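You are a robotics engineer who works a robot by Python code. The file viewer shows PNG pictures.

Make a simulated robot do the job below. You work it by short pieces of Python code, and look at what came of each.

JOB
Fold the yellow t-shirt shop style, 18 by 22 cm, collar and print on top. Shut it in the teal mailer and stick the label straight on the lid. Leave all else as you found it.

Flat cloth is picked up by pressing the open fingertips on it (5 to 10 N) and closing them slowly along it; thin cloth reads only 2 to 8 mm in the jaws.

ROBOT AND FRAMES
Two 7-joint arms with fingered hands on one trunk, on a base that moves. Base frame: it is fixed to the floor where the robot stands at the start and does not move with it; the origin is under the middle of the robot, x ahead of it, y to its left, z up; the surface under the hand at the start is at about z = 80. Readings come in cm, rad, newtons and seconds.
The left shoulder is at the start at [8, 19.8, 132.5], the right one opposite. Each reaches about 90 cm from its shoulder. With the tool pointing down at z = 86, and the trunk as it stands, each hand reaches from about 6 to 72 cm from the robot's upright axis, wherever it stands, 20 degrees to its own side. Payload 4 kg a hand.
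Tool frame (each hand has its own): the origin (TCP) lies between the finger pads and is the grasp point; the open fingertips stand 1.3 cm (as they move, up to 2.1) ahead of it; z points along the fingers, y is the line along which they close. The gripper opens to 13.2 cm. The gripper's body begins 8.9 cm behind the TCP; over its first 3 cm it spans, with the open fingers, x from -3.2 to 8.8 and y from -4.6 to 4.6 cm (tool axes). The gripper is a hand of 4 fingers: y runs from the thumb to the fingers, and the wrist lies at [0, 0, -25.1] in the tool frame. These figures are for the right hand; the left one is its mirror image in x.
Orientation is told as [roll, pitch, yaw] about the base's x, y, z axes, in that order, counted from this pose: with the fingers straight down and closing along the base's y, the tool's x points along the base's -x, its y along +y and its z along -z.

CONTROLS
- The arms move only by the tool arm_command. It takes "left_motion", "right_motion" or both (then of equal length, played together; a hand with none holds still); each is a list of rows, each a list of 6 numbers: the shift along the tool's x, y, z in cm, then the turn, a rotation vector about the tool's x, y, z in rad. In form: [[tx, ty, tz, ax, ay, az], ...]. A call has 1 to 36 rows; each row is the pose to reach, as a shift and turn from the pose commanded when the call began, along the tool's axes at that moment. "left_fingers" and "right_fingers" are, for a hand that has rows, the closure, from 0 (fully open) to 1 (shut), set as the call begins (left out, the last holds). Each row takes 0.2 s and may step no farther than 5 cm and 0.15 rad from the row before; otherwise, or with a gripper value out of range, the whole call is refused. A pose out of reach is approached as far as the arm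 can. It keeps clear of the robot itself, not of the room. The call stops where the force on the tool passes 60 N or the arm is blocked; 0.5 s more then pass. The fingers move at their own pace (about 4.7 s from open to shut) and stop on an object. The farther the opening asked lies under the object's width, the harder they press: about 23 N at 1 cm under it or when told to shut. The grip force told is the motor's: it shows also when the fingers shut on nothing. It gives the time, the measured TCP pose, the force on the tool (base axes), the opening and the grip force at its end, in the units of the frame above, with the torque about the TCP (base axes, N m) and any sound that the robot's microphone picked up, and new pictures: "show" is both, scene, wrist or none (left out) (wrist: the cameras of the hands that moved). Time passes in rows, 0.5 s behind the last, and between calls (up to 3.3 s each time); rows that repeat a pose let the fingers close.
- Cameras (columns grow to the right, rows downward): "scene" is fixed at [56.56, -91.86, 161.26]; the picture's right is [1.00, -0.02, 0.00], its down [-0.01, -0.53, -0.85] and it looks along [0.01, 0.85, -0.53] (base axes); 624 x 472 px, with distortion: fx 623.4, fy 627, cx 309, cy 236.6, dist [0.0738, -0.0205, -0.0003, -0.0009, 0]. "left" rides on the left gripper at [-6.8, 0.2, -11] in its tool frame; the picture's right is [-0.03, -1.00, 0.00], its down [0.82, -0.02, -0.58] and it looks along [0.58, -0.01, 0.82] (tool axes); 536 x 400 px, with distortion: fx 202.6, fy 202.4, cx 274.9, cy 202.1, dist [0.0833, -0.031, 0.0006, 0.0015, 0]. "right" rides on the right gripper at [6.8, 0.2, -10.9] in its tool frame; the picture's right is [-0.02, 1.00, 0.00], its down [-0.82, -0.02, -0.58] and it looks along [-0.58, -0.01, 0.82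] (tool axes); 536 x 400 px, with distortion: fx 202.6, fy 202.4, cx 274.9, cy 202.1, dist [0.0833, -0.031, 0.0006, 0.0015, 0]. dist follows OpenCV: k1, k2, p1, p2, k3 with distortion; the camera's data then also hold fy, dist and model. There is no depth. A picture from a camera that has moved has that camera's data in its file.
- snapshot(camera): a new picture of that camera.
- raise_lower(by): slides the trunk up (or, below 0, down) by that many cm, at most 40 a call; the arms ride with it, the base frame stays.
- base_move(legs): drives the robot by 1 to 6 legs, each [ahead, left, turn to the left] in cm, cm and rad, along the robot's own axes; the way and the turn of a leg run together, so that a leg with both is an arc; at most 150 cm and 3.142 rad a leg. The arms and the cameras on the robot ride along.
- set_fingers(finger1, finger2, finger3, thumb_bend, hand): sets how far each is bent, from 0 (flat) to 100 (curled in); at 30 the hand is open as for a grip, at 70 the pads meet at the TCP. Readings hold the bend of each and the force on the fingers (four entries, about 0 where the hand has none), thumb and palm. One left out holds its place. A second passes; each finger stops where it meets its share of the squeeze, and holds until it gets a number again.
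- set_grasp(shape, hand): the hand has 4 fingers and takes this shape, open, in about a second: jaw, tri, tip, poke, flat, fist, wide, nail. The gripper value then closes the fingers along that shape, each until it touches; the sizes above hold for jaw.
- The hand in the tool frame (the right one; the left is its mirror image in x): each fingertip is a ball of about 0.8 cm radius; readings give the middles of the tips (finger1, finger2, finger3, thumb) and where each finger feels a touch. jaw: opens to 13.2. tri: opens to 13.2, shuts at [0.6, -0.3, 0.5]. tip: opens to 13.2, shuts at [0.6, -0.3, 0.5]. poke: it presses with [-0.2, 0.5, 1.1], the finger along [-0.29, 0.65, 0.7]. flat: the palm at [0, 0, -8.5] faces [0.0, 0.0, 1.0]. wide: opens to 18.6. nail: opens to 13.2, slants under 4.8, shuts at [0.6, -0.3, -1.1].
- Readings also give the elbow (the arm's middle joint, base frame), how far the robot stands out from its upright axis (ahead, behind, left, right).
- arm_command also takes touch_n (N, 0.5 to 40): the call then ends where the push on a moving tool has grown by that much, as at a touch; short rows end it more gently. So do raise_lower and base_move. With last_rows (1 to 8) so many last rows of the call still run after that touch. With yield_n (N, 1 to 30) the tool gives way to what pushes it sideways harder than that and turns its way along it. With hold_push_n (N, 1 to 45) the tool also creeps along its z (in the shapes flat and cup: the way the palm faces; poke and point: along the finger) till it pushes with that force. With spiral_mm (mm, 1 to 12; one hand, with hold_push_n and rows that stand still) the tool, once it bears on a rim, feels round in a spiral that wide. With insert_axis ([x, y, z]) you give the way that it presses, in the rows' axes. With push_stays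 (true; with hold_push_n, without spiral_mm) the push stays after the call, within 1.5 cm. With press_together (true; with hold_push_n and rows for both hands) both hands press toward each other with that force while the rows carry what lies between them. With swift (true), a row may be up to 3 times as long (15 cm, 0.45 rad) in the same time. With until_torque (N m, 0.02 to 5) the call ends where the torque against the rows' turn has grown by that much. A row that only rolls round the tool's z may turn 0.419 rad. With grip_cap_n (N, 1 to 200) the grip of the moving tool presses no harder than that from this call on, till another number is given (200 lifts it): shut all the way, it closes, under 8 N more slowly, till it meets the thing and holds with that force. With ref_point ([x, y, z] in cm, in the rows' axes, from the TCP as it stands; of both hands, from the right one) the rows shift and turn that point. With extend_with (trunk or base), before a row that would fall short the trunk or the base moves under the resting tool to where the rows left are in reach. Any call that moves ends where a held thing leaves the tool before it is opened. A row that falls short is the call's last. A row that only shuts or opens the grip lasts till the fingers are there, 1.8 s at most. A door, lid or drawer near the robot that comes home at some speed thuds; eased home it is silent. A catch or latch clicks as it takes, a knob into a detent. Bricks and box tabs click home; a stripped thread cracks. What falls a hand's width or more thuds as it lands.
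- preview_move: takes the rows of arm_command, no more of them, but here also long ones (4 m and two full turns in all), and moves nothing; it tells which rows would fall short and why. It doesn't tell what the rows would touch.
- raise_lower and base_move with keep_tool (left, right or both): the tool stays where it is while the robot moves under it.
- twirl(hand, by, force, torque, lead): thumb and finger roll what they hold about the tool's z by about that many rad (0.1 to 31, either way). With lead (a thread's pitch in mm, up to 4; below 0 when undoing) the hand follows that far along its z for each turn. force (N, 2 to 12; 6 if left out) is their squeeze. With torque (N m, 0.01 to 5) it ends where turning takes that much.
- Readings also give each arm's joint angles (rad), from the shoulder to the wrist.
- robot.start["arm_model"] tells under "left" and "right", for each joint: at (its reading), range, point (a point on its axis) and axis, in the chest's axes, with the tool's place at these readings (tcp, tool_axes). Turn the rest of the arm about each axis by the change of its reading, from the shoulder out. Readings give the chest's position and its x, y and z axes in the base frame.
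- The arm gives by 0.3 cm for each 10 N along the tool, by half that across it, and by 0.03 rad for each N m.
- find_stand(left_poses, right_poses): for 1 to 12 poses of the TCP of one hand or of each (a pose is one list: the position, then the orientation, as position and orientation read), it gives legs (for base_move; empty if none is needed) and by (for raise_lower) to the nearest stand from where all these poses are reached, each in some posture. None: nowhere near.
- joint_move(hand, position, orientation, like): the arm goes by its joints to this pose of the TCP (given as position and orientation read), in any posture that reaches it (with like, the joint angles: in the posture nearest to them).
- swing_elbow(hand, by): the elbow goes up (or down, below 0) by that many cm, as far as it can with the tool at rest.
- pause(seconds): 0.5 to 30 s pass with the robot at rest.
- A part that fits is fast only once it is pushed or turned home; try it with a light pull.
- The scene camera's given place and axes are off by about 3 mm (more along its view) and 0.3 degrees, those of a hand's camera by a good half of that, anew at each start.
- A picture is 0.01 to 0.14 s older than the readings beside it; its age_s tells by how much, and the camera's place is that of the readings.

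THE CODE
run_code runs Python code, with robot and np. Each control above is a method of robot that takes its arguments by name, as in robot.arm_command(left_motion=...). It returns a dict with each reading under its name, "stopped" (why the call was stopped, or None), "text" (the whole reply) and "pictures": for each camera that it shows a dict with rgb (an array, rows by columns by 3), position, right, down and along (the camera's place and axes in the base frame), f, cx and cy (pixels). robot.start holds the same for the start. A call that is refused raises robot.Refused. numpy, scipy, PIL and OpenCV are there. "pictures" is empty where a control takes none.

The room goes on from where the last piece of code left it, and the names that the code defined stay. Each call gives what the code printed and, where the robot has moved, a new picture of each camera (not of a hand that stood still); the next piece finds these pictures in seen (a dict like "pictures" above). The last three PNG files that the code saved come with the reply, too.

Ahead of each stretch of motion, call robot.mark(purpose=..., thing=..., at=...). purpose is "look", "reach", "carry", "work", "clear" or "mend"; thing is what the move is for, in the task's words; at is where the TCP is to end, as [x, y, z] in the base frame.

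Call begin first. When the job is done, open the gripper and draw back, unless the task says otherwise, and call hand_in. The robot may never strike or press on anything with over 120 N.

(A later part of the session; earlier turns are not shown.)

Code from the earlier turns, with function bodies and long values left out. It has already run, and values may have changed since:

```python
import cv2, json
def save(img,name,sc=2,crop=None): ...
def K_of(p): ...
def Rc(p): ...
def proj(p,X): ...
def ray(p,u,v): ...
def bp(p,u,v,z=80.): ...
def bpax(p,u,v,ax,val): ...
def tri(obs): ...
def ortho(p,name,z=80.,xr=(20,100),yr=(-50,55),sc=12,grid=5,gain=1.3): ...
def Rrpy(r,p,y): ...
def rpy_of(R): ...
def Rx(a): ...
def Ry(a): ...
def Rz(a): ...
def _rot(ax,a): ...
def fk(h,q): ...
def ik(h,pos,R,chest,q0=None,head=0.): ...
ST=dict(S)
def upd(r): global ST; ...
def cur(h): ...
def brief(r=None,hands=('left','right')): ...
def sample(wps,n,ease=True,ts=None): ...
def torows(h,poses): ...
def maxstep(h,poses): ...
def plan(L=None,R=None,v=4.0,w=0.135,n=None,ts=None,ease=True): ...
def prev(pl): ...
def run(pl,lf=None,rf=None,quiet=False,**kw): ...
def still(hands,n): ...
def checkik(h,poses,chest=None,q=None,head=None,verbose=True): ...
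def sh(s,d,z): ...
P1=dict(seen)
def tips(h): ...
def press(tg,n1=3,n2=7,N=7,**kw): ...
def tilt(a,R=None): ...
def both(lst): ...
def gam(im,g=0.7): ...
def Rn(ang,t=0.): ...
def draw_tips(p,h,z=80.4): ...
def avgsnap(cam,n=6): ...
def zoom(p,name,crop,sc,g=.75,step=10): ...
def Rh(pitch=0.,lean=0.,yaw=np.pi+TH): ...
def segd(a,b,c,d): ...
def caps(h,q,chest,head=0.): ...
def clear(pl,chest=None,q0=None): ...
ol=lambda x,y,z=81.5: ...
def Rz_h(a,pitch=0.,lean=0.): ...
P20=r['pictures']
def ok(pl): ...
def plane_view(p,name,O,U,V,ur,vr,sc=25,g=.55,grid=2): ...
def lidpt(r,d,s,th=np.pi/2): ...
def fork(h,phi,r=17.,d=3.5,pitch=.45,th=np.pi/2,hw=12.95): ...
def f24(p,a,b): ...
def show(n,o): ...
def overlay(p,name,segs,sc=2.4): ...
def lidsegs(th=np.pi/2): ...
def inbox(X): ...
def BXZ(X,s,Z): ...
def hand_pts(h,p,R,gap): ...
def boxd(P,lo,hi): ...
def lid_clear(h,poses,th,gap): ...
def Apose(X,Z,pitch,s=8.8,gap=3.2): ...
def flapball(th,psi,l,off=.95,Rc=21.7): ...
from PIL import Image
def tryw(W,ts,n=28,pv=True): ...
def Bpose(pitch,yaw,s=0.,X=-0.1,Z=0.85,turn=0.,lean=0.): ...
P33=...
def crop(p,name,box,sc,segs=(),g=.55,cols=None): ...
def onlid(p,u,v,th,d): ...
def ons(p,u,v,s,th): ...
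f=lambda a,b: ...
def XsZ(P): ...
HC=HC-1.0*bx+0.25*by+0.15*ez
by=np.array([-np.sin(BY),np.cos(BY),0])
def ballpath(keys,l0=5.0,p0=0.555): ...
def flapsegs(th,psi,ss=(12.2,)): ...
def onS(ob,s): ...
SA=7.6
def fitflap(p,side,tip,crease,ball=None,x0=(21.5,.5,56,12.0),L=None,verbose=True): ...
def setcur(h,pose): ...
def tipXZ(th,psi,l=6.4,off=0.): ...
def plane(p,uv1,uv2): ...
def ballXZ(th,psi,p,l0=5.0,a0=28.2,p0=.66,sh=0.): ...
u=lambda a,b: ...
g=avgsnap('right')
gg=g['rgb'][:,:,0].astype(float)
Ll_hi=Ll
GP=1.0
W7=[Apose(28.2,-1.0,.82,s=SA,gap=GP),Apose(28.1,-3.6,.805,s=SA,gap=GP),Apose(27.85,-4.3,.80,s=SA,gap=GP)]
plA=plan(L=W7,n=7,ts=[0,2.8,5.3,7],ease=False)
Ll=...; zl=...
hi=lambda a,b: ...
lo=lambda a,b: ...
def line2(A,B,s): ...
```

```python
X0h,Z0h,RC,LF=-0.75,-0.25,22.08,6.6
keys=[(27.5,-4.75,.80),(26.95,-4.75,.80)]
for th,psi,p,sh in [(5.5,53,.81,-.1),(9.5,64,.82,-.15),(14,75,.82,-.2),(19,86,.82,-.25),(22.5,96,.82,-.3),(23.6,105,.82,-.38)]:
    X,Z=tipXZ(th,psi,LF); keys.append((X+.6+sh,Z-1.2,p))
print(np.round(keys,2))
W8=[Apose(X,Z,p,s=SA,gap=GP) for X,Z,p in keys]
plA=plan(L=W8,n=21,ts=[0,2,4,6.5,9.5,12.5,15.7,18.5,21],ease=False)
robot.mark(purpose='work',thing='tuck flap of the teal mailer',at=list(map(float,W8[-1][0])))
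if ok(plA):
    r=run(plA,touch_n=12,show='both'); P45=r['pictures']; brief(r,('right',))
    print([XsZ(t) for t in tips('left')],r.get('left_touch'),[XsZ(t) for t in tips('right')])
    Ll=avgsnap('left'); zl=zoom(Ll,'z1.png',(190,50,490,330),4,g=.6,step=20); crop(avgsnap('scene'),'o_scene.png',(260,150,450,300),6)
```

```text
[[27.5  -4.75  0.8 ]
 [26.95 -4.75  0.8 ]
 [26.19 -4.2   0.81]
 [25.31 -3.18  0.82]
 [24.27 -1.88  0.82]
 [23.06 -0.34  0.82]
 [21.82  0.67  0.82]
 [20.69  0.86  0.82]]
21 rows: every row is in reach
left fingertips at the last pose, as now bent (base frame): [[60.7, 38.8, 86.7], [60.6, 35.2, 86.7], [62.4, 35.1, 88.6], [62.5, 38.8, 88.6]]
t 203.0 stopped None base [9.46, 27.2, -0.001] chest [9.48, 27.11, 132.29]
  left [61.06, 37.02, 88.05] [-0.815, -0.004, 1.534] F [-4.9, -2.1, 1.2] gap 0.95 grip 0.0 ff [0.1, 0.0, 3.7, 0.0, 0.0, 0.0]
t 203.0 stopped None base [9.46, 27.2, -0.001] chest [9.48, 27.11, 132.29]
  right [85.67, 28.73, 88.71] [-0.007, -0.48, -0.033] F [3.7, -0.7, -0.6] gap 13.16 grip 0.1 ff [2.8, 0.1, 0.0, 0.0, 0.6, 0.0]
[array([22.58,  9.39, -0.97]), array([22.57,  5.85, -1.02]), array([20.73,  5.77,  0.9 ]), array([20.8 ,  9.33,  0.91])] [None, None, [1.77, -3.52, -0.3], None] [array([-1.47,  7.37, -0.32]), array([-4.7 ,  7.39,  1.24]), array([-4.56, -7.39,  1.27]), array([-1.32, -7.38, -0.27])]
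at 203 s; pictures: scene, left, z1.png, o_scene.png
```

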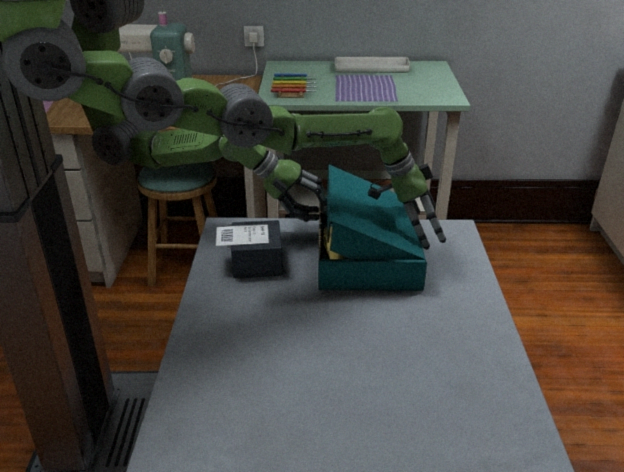

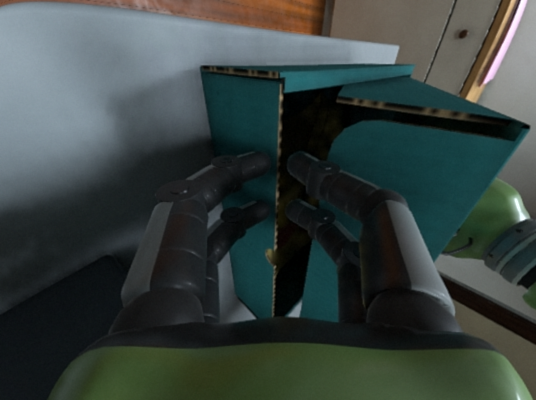

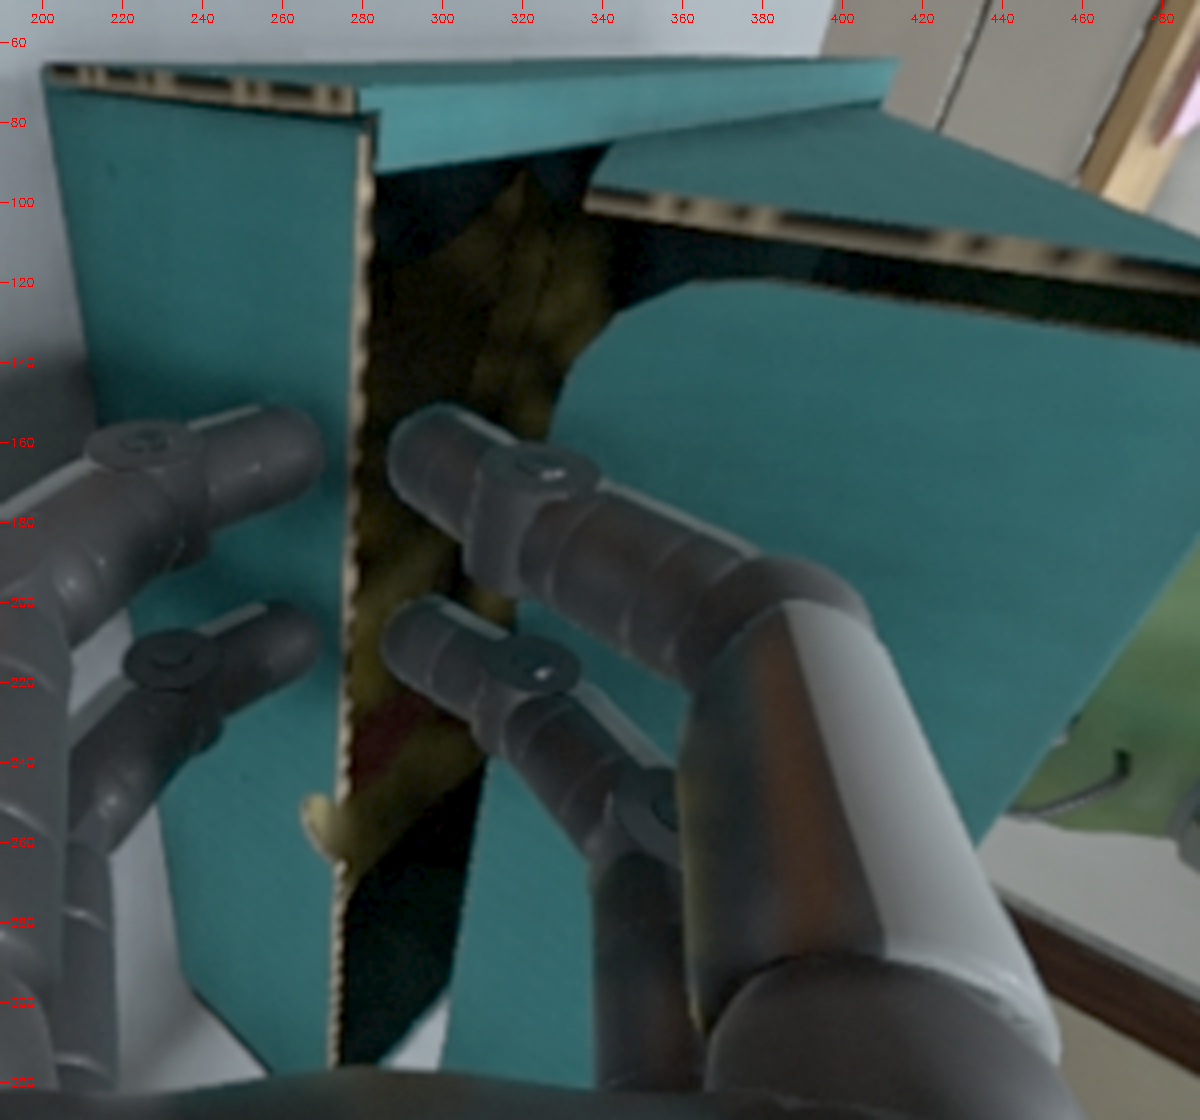

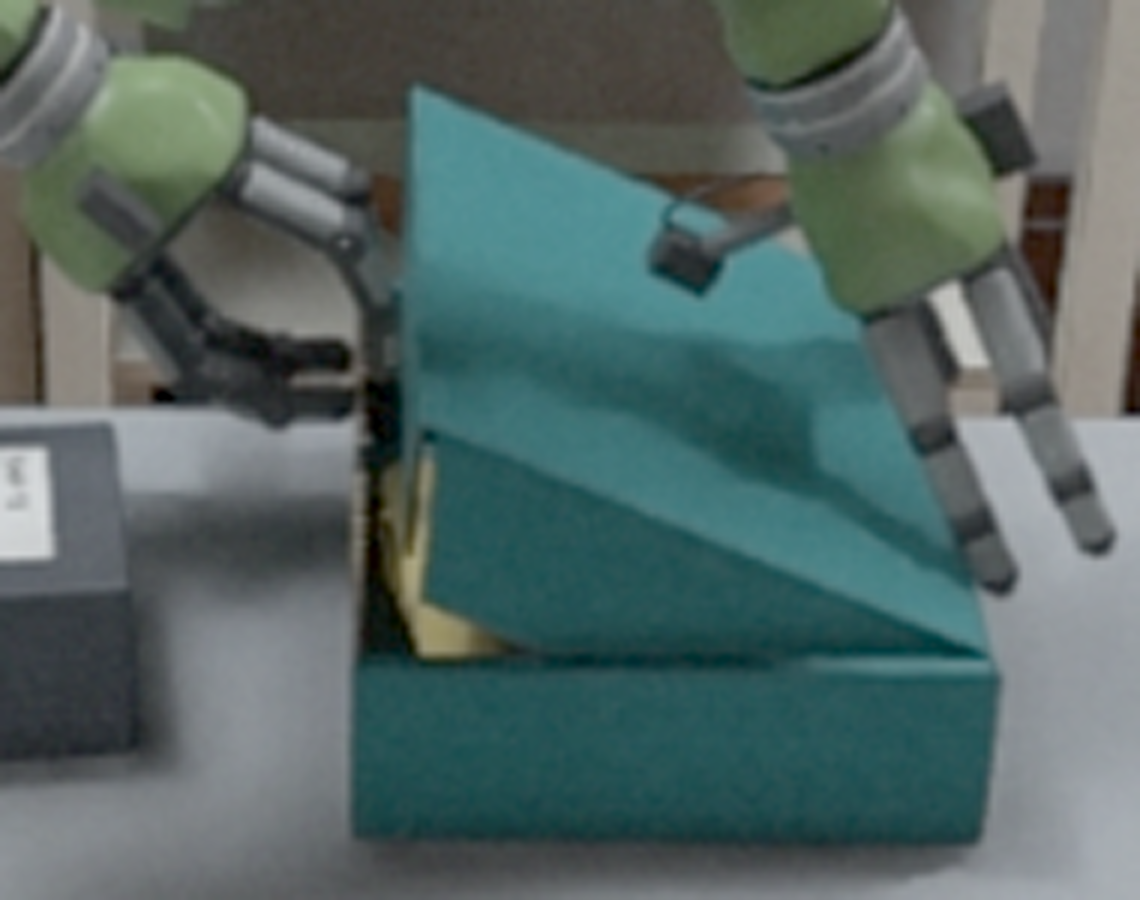

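```python
setcur('left',W8[-1]); setcur('right',Bpose(.48,0,0,X=-1.25,Z=-0.35))
Bk=[(-0.85,0.15),(-0.45,0.36),(1.8,1.4),(3.9,2.2),(4.5,1.9),(4.8,1.3)]
Bw=[Bpose(.48,0,0,X=X,Z=Z) for X,Z in Bk]
n=22
plV={'right':plan(R=Bw,n=n,ts=[0,2.2,3.8,8,12,15,22],ease=False)['right'],
     'left':plan(L=[W8[-1],Apose(21.05,0.86,.79,s=SA,gap=GP),Apose(21.05,0.86,.79,s=SA,gap=GP)],n=n,ts=[0,11,17,22],ease=False)['left']}
Q=clear(plV)
robot.mark(purpose='work',thing='lid of the teal mailer',at=list(map(float,Bw[-1][0])))
if ok(plV):
    r=run(plV,show='both'); P46=r['pictures']
    print([XsZ(t) for t in tips('left')],r.get('left_touch'),[XsZ(t) for t in tips('right')])
    Ll=avgsnap('left'); zl=zoom(Ll,'z1.png',(190,50,490,330),4,g=.6,step=20); crop(avgsnap('scene'),'o_scene.png',(260,150,450,300),6)
```

```text
right err [0. 0. 0. 0. 0. 0. 0. 0. 0. 0. 0. 0. 0. 0. 0. 0. 0. 0. 0. 0. 0. 0.] qend [-0.41  0.61  0.23  0.94  2.46  1.6   1.53]
left err [0. 0. 0. 0. 0. 0. 0. 0. 0. 0. 0. 0. 0. 0. 0. 0. 0. 0. 0. 0. 0. 0.] qend [-0.35 -0.48  0.54  1.79  2.53  1.29 -0.01]
clear [10.   9.8  9.6  9.3  9.   8.6  8.3  8.   7.8  7.6  7.4  7.2  7.1  7.   6.9  6.8  6.8  6.7  6.7  6.7  6.7  6.7]
22 rows: every row is in reach
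left fingertips at the last pose, as now bent (base frame): [[60.3, 38.8, 86.8], [60.2, 35.2, 86.8], [62.2, 35.2, 88.6], [62.1, 38.8, 88.6]]
right fingertips at the last pose, as now bent (base frame): [[78.4, 36.4, 89.0], [81.6, 36.3, 90.6], [81.2, 21.5, 90.7], [77.9, 21.6, 89.1]]
t 207.9 stopped None base [9.46, 27.2, -0.001] chest [9.28, 27.12, 132.3]
  right [79.9, 28.96, 91.44] [0.003, -0.492, -0.04] F [7.5, -0.9, 13.6] gap 13.19 grip 0.1 ff [9.1, 0.0, 0.1, 0.1, 6.5, 0.0]
  left [60.61, 36.99, 87.99] [-0.789, -0.002, 1.532] F [-4.3, -0.5, -1.7] gap 0.95 grip 0.0 ff [0.1, 0.0, 4.5, 0.1, 0.1, 0.0]
[array([23.06,  9.35, -1.02]), array([23.06,  5.81, -1.07]), array([21.32,  5.78,  0.73]), array([21.23,  9.29,  0.81])] [None, None, [1.84, -3.54, -0.41], None] [array([4.24, 7.47, 2.4 ]), array([1.06, 7.45, 4.06]), array([ 1.24, -7.32,  3.96]), array([ 4.38, -7.26,  2.31])]
at 208 s; pictures: scene, right, left, z1.png, o_scene.png
```

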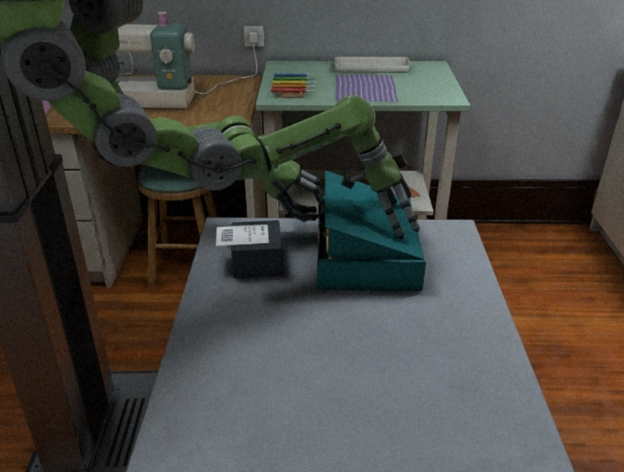

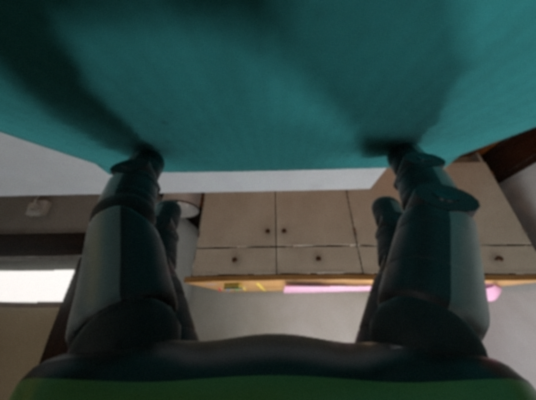

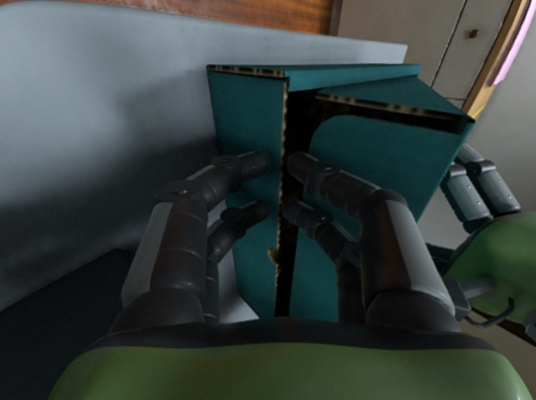

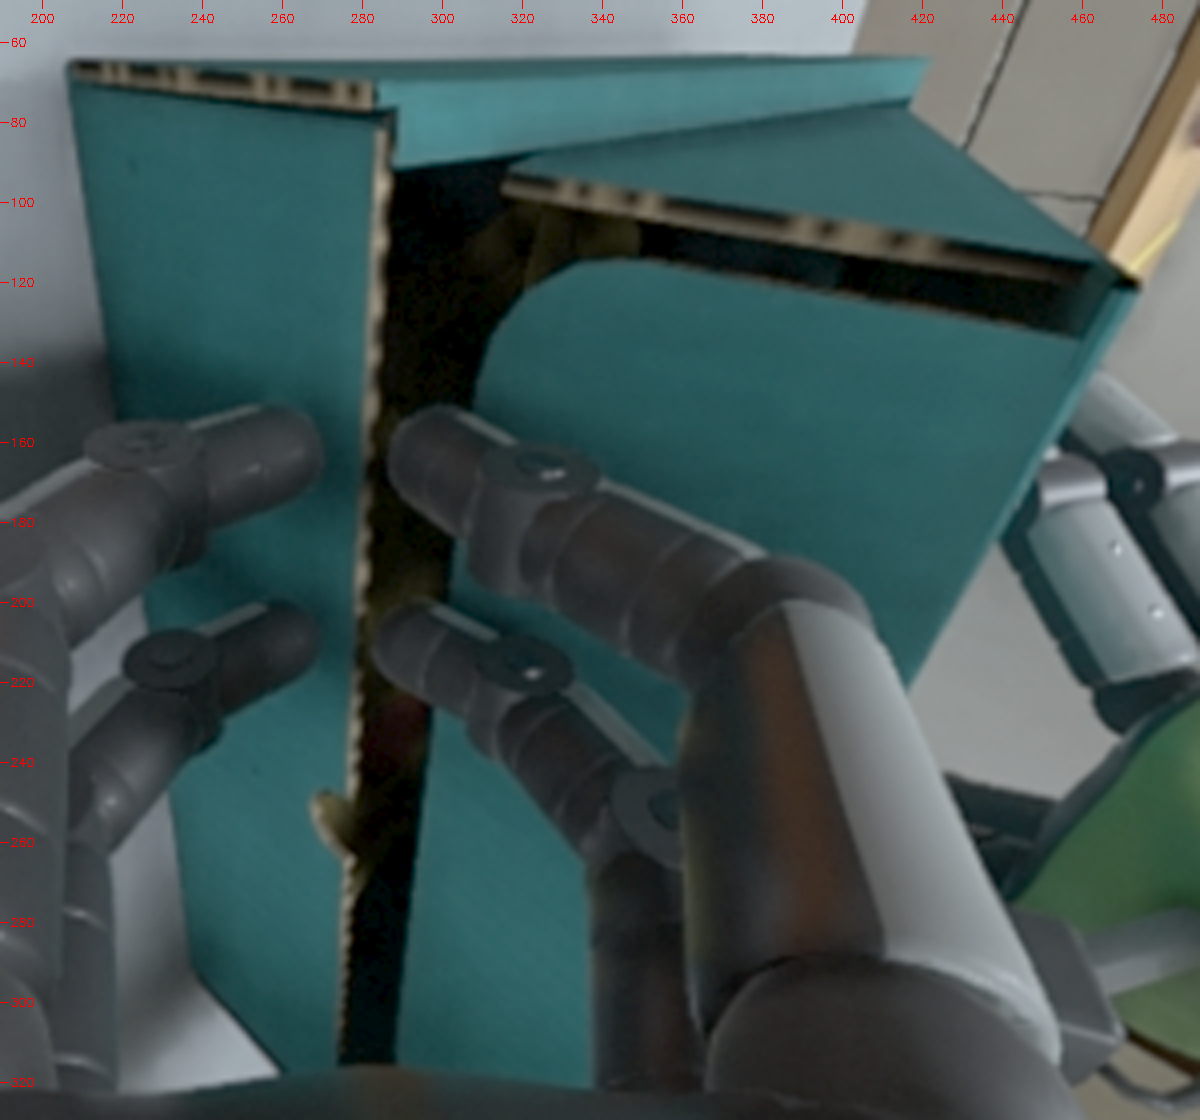

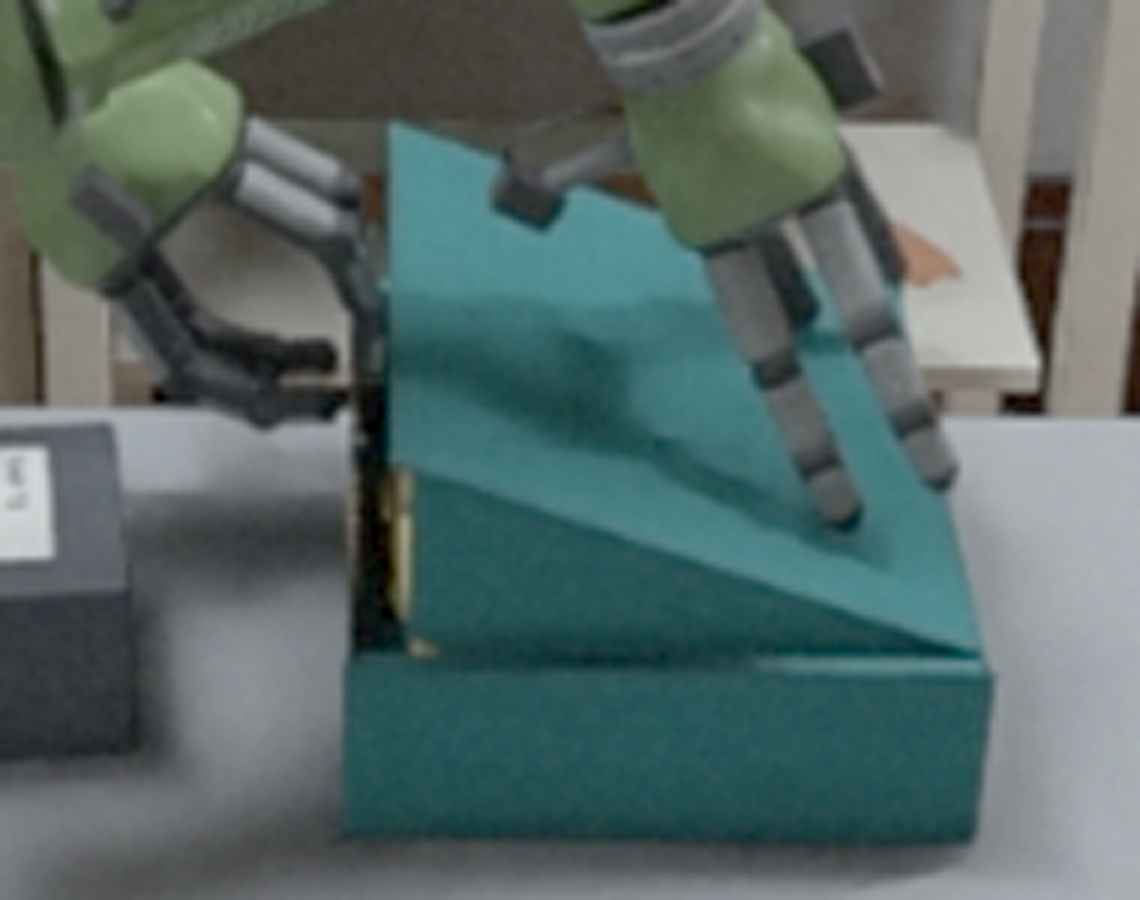

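```python
u=lambda a,b:zl(a,b)[1:]
fx=fitflap(Ll,[u(660,260),u(860,297),u(1075,337)],[u(474,400),u(452,570),u(425,780),u(397,1050)],[u(1085,345),u(1000,500),u(925,640)],x0=(20,7.5,85,12.1),L=6.6)
print('theta',np.degrees(np.arctan2(fx[1]-Z0h,fx[0]-X0h)))
z=HC[2]-.42
print('wall outer',[XsZ(bp(*zl(a,b),z)) for a,b in ((375,130),(359,500),(337,1040))],'inner',[XsZ(bp(*zl(a,b),z)) for a,b in ((392,200),(373,500),(347,1040))])
print('bottom',[XsZ(bp(*zl(a,b),80)) for a,b in ((68,63),(110,410),(192,970))])
```

```text
crease [20.41  7.2 ] a 92.8 s 12.2 L 6.6 tip [20.09  0.61] res [ 0.    0.   -0.    0.03  0.01 -0.04 -0.03 -0.02 -0.    0.03  0.    0.02]
theta 19.40841737409595
wall outer [array([21.43, 13.33, -0.42]), array([21.48,  8.13, -0.42]), array([21.67, -8.96, -0.42])] inner [array([21.04, 12.51, -0.42]), array([21.13,  8.01, -0.42]), array([21.25, -9.54, -0.42])]
bottom [array([21.37, 13.67, -7.75]), array([21.67,  7.56, -7.75]), array([ 21.81, -14.09,  -7.75])]
at 208 s; pictures: none, as the robot has not moved
```

```python
setcur('left',Apose(21.05,0.86,.79,s=SA,gap=GP)); setcur('right',Bw[-1])
n=10
A9=[Apose(21.15,0.9,.98,s=SA,gap=GP),Apose(21.45,0.9,1.0,s=SA,gap=GP)]
B9=[Bpose(.48,0,0,X=4.9,Z=1.05),Bpose(.48,0,0,X=5.05,Z=0.6)]
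plV={'right':plan(R=B9,n=n,ts=[0,4,10],ease=False)['right'],'left':plan(L=A9,n=n,ts=[0,4,10],ease=False)['left']}
Q=clear(plV)
robot.mark(purpose='work',thing='lid of the teal mailer',at=list(map(float,B9[-1][0])))
if ok(plV):
    r=run(plV,show='both'); P47=r['pictures']
    print([XsZ(t) for t in tips('left')],r.get('left_touch'),[XsZ(t) for t in tips('right')])
    Ll=avgsnap('left'); zl=zoom(Ll,'z1.png',(150,50,450,330),4,g=.6,step=20); crop(avgsnap('scene'),'o_scene.png',(260,150,450,300),6)
```

```text
right err [0. 0. 0. 0. 0. 0. 0. 0. 0. 0.] qend [-0.41  0.6   0.22  0.93  2.47  1.58  1.55]
left err [0. 0. 0. 0. 0. 0. 0. 0. 0. 0.] qend [-0.39 -0.52  0.42  1.82  2.46  0.92  0.28]
clear [7.1 7.3 7.5 7.6 7.6 7.6 7.6 7.6 7.6 7.6]
10 rows: every row is in reach
left fingertips at the last pose, as now bent (base frame): [[60.3, 38.8, 86.5], [60.2, 35.2, 86.5], [61.6, 35.2, 88.6], [61.7, 38.8, 88.7]]
right fingertips at the last pose, as now bent (base frame): [[78.2, 36.4, 88.3], [81.4, 36.3, 89.9], [80.9, 21.5, 90.0], [77.7, 21.6, 88.3]]
t 210.4 stopped None base [9.46, 27.2, -0.001] chest [9.24, 27.08, 132.3]
  right [79.66, 28.95, 90.82] [0.002, -0.491, -0.038] F [6.4, -2.2, 16.7] gap 13.12 grip 0.0 ff [10.4, 0.0, 0.0, 0.0, 6.3, 0.0]
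  left [60.4, 37.01, 87.75] [-0.997, -0.005, 1.538] F [-4.6, -0.9, -1.5] gap 1.02 grip 0.0 ff [0.0, 0.0, 4.2, 0.1, 0.4, 0.1]
[array([23.  ,  9.36, -1.35]), array([22.98,  5.82, -1.39]), array([21.62,  5.78,  0.8 ]), array([21.6 ,  9.31,  0.83])] [None, None, [1.98, -1.81, 1.03], [-1.41, -1.43, 1.34]] [array([4.58, 7.48, 1.84]), array([1.31, 7.44, 3.43]), array([ 1.47, -7.34,  3.34]), array([ 4.71, -7.35,  1.77])]
at 210 s; pictures: scene, right, left, z1.png, o_scene.png
```

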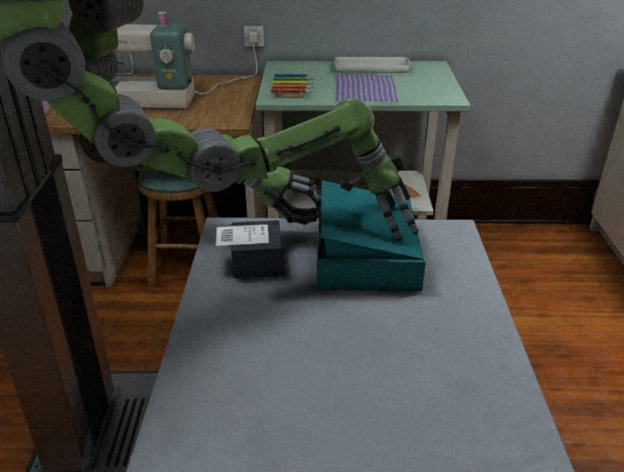

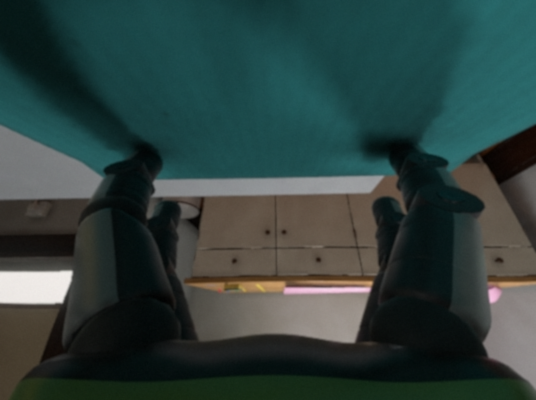

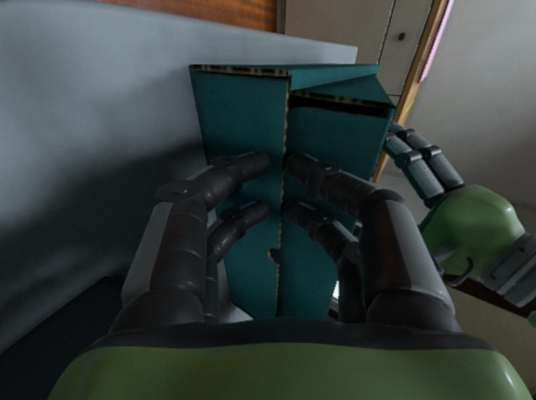

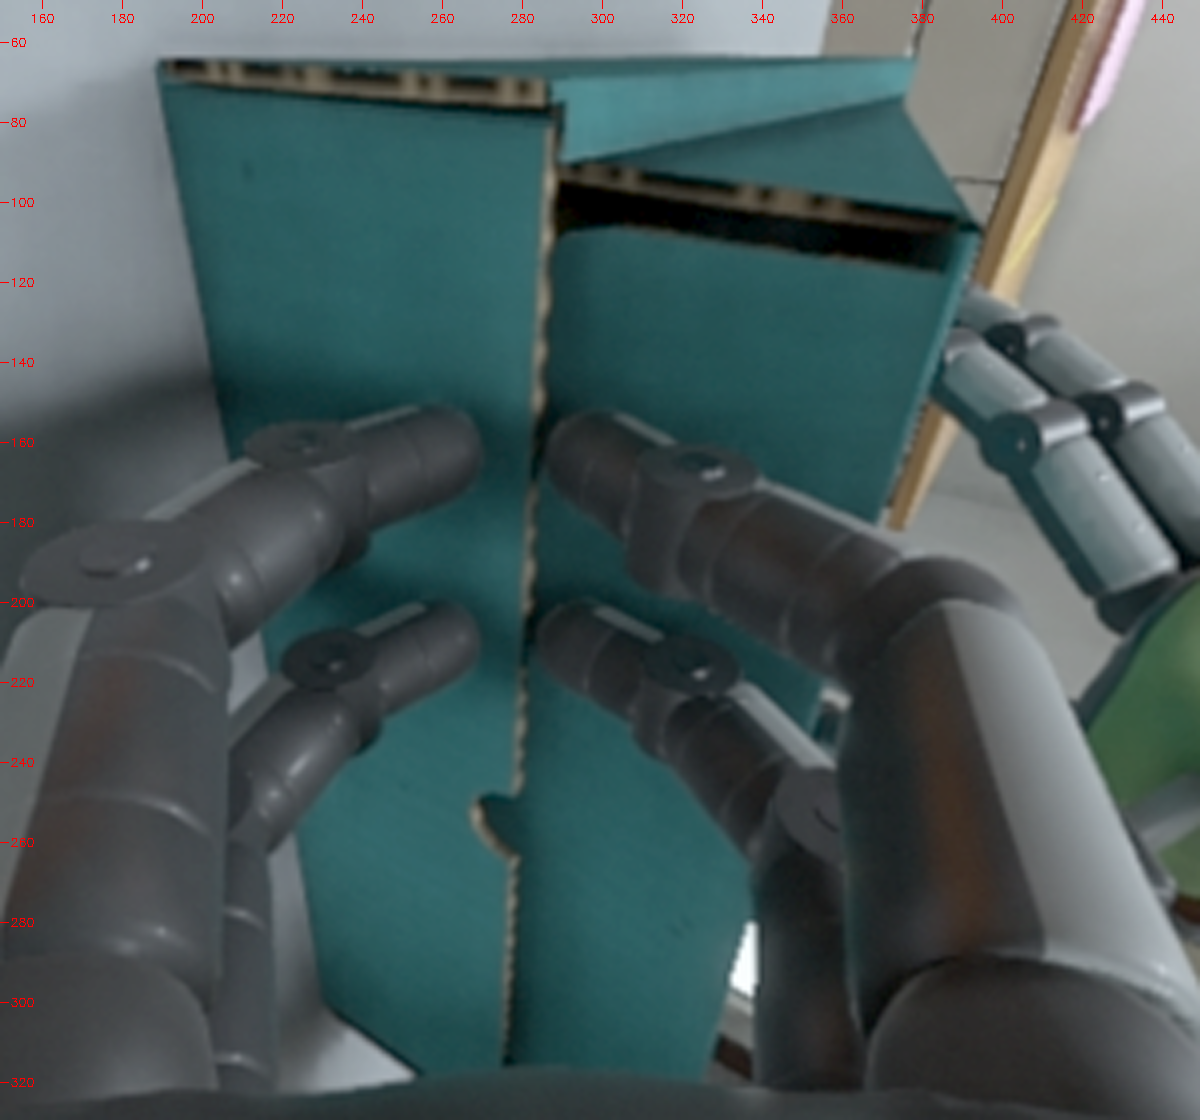

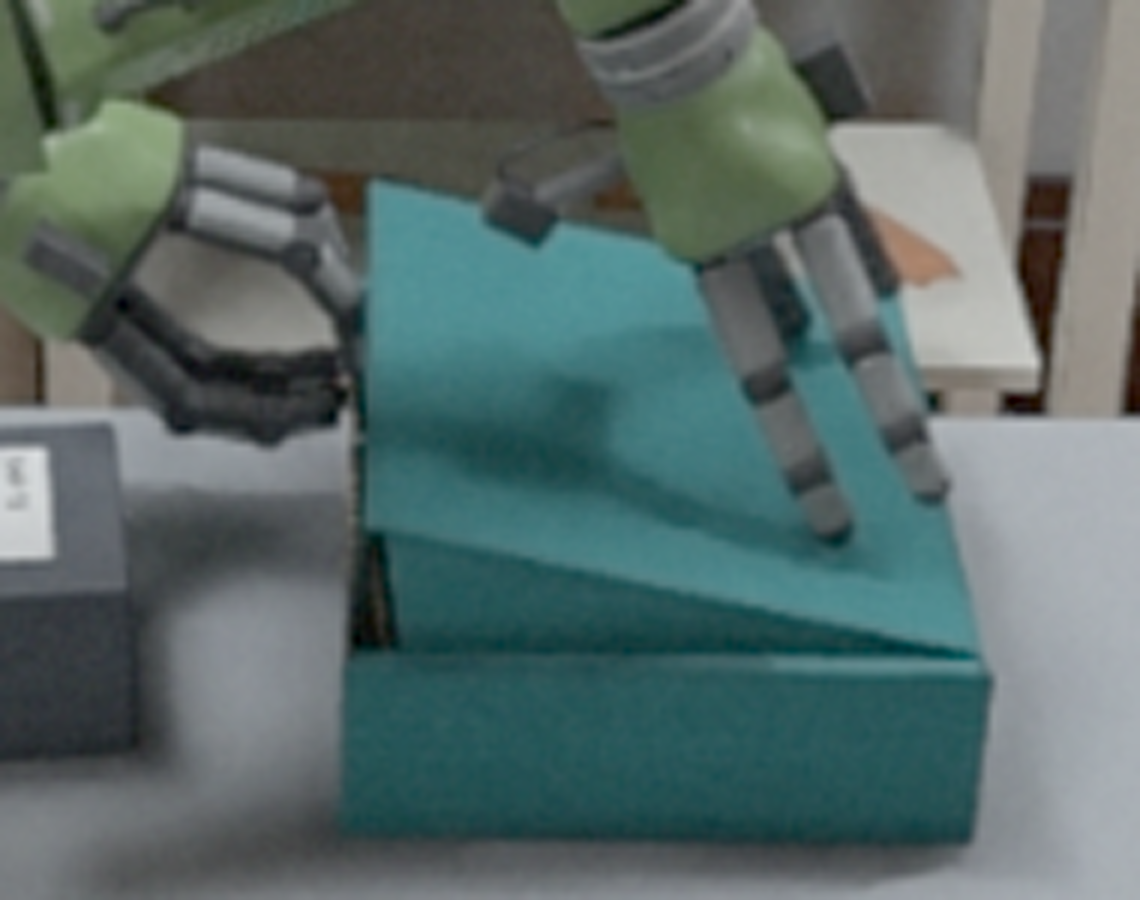

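```python
for k,p in (('a',P20['left']),('b',P33['left']),('c',P1['left'])):
    Image.fromarray(cv2.resize(gam(p['rgb'],.7),None,fx=2.2,fy=2.2,interpolation=cv2.INTER_CUBIC)).save(f'z{k}.png'); print(k,p['position'])
def Lpose(c,pitch,yaw=0.,roll=np.pi/2): return np.array(c,float),Rz(yaw)@Ry(-pitch)@Rrpy(0,0,roll)
ch=np.array(ST['chest position']); q0=np.array(ST['left_joint angles'])
for dx in (0,8,15,22):
  for pitch in (1.57,1.35):
    tg=Lpose((33.5+dx,25.1,88.6),pitch,0.07); tg2=Lpose((39.7+dx,25.3,88.6),pitch,0.07)
    poses=sample([cur('left'),Lpose((48+dx*.6,36,97),1.1),tg,tg2],24,ease=False)
    qs,es=checkik('left',poses,verbose=False); print(dx,pitch,'err',es.max().round(1),qs[-4],qs[-1],'j5max',qs[:,4].max().round(2))
```

```text
a [ 44.49  -8.02 108.4 ]
b [ 56.02  45.34 113.02]
c [ 50.35   9.37 108.98]
0 1.57 err 1.6 [-1.86 -0.69  1.22  0.54  0.82  2.45  1.16] [-1.68 -0.78  1.22  0.61  0.92  2.14  1.35] j5max 2.42
0 1.35 err 1.0 [-1.86 -0.51  0.49  1.49  0.9   2.46  0.8 ] [-1.65 -0.54  0.44  1.56  1.09  2.1   0.99] j5max 2.42
8 1.57 err 0.0 [-1.57 -0.36  0.18  1.5   0.92  2.01  1.14] [-1.34 -0.34  0.17  1.5   1.02  1.7   1.3 ] j5max 2.43
8 1.35 err 0.0 [-1.55 -0.46  0.29  1.66  1.16  1.95  1.02] [-1.32 -0.43  0.27  1.66  1.29  1.65  1.11] j5max 2.43
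15 1.57 err 0.0 [-1.27 -0.3   0.13  1.51  1.04  1.61  1.33] [-1.08 -0.25  0.13  1.46  1.08  1.37  1.43] j5max 2.44
15 1.35 err 0.0 [-1.24 -0.4   0.25  1.66  1.32  1.56  1.12] [-1.06 -0.34  0.24  1.61  1.42  1.33  1.15] j5max 2.44
22 1.57 err 0.0 [-1.02 -0.2   0.09  1.45  1.1   1.3   1.45] [-0.87 -0.11  0.08  1.38  1.11  1.13  1.53] j5max 2.46
22 1.35 err 0.0 [-1.   -0.29  0.22  1.59  1.45  1.26  1.16] [-0.86 -0.2   0.21  1.51  1.52  1.1   1.17] j5max 2.46
at 210 s; pictures: za.png, zb.png, zc.png
```

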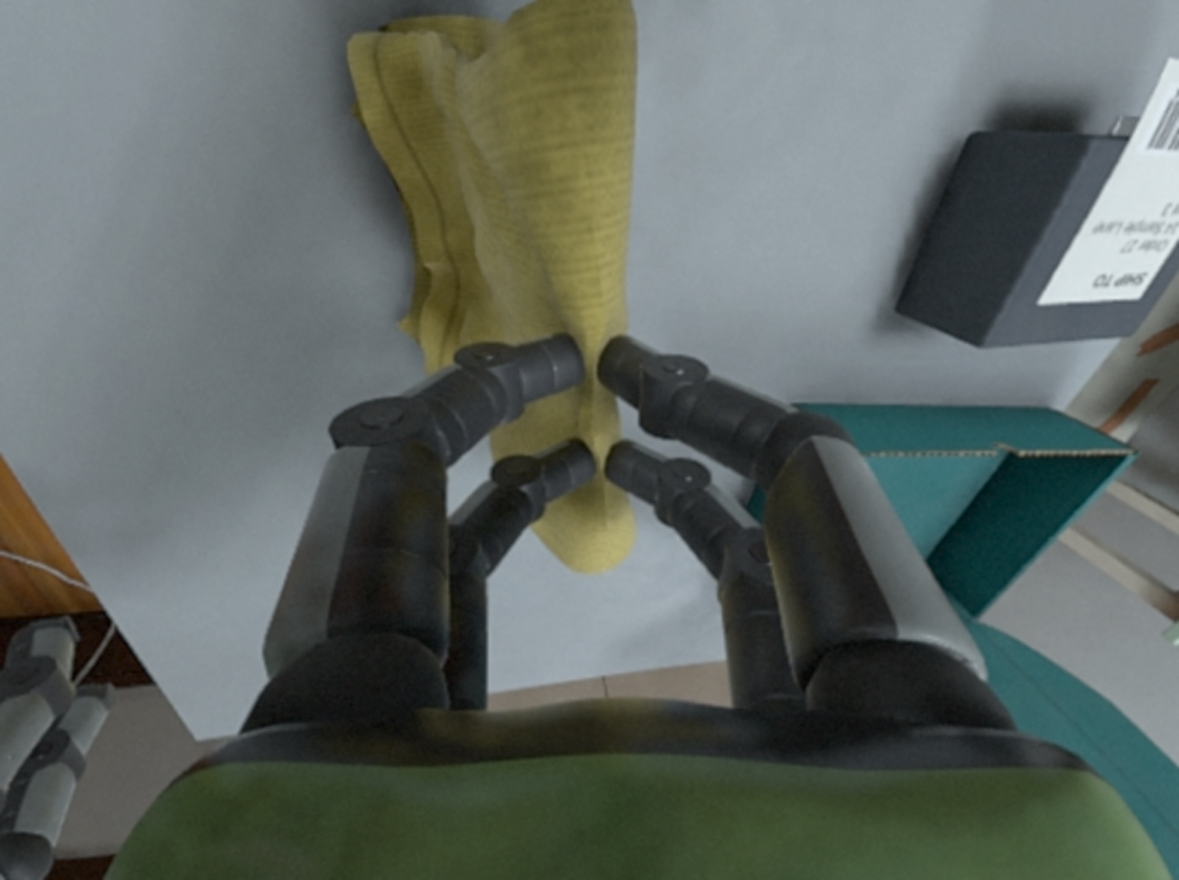

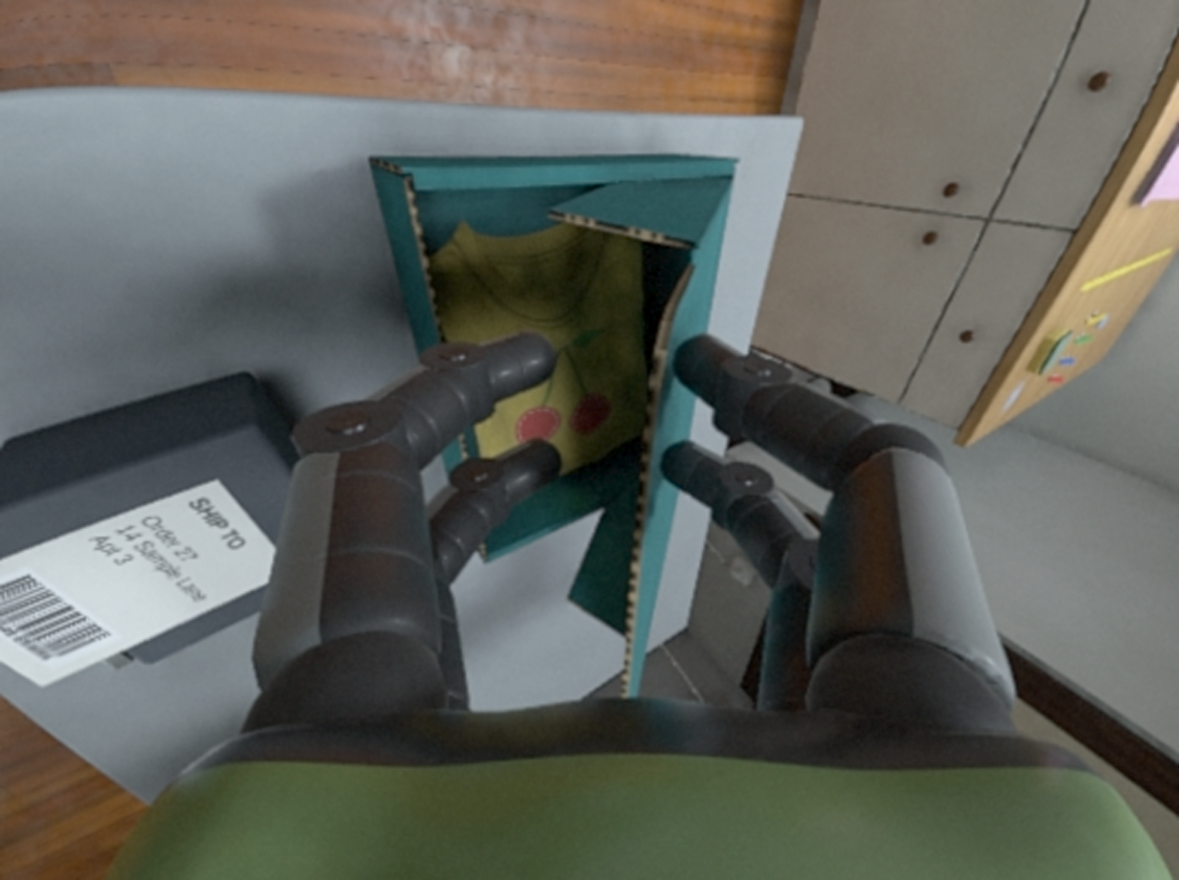

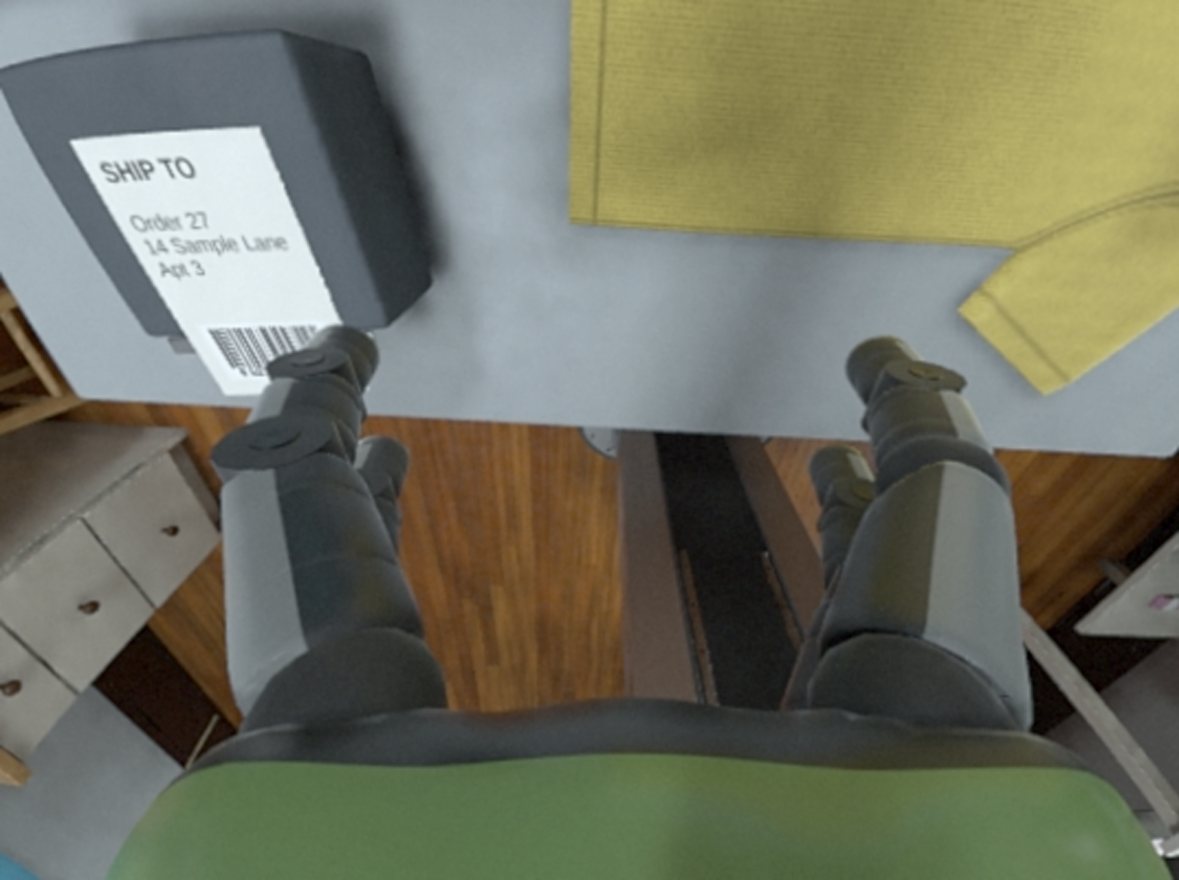

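```python
def pvlong(h,poses):
    r_=robot.preview_move(**{h+'_motion':torows(h,poses)}); return r_['text'].split('\n')[0:3]
for dx in (0,6,10,14):
  for pitch in (1.5,1.35):
    tg=Lpose((35.5+dx,25.1,88.6),pitch,0.05); tg2=Lpose((39.5+dx,25.3,88.6),pitch,0.05)
    poses=sample([cur('left'),Lpose((50+dx*.5,37,96),1.05),Lpose((38+dx,30,95),1.25),tg,tg2],30,ease=False)
    print(dx,pitch,[t[:260] for t in pvlong('left',poses) if 'fingertips' not in t])
```

```text
0 1.5 ['every row is in reach']
0 1.35 ['every row is in reach']
6 1.5 ['every row is in reach']
6 1.35 ['every row is in reach']
10 1.5 ['every row is in reach']
10 1.35 ['every row is in reach']
14 1.5 ['every row is in reach']
14 1.35 ['every row is in reach']
at 210 s; pictures: scene
```

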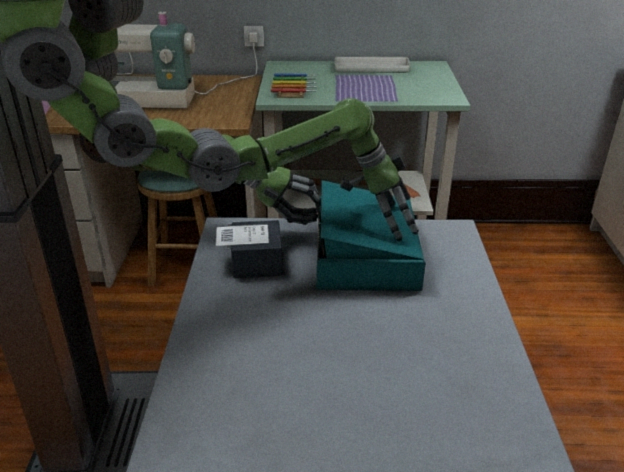

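```python
setcur('left',A9[-1]); setcur('right',B9[-1])
n=24
Lw=[Apose(24.0,1.6,1.02,s=SA,gap=GP),Lpose((50.5,36.8,94.5),1.1,-0.03),Lpose((42.5,35,96.0),1.2,-0.03)]
Bk=[(5.05,0.6),(5.0,1.9),(7.5,3.9),(14,5.7),(17.8,5.9),(18.15,4.6),(18.55,2.4),(18.7,0.5)]
Bw=[Bpose(p,0,0,X=X,Z=Z) for (X,Z),p in zip(Bk,[.48,.48,.46,.42,.4,.4,.4,.4])]
plC={'left':plan(L=Lw,n=n,ts=[0,3.5,11,17,],ease=False)['left'],'right':plan(R=Bw,n=n,ts=[0,2,4,6,9.5,12.5,15,19.5,24],ease=False)['right']}
plC['left']=plan(L=Lw,n=16,ts=[0,3.5,10.5,16],ease=False)['left']; plC['left']+= [plC['left'][-1]]*(n-16)
Q=clear(plC); print([np.round(maxstep(h,o),2) for h,o in plC.items()])
print(lid_clear('left',plC['left'],0.,GP))
robot.mark(purpose='work',thing='lid of the teal mailer',at=list(map(float,Bw[-1][0])))
if ok(plC):
    r=run(plC,show='both'); P48=r['pictures']
    print([XsZ(t) for t in tips('right')])
    crop(avgsnap('scene'),'o_scene.png',(260,150,450,300),6)
```

```text
left err [0. 0. 0. 0. 0. 0. 0. 0. 0. 0. 0. 0. 0. 0. 0. 0. 0. 0. 0. 0. 0. 0. 0. 0.] qend [-1.4  -0.92  0.35  2.22  1.45  1.7   0.9 ]
right err [0. 0. 0. 0. 0. 0. 0. 0. 0. 0. 0. 0. 0. 0. 0. 0. 0. 0. 0. 0. 0. 0. 0. 0.] qend [-0.52  0.14  0.48  1.34  2.29  1.98  1.42]
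clear [8.1 8.5 9.2 9.8 9.8 9.3 8.7 8.  7.5 7.1 6.9 6.8 6.9 7.  7.1 6.9 6.9 6.8 6.8 6.8 6.8 6.7 6.7 6.7]
[array([1.66, 0.02]), array([2.08, 0.01])]
[-0.  -0.2 -0.4 -0.7 -1.   0.   1.3  2.2  2.7  3.2  3.4  3.6  3.6  3.7  3.6  3.7  3.7  3.7  3.7  3.7  3.7  3.7  3.7  3.7]
24 rows: every row is in reach
left fingertips at the last pose, as now bent (base frame): [[42.5, 36.8, 94.7], [42.4, 33.2, 94.6], [43.4, 33.2, 97.1], [43.5, 36.8, 97.1]]
right fingertips at the last pose, as now bent (base frame): [[64.4, 36.8, 88.3], [67.8, 36.7, 89.6], [67.4, 21.9, 89.6], [64.0, 22.0, 88.3]]
t 215.7 stopped None base [9.46, 27.2, -0.001] chest [9.3, 27.17, 132.29]
  left [42.51, 35.07, 96.08] [-1.197, -0.002, 1.539] F [0.5, -1.7, -1.4] gap 1.09 grip 0.1 ff [0.0, 0.1, 0.0, 0.0, 0.0, 0.0]
  right [65.68, 29.39, 89.58] [0.0, -0.401, -0.028] F [0.0, -1.6, 3.7] gap 13.19 grip 0.0 ff [2.2, 0.1, 0.0, 0.0, 0.6, 0.0]
[array([18.74,  7.52,  0.71]), array([15.34,  7.51,  2.01]), array([15.37, -7.27,  1.95]), array([18.74, -7.31,  0.67])]
at 216 s; pictures: scene, right, left, o_scene.png
```

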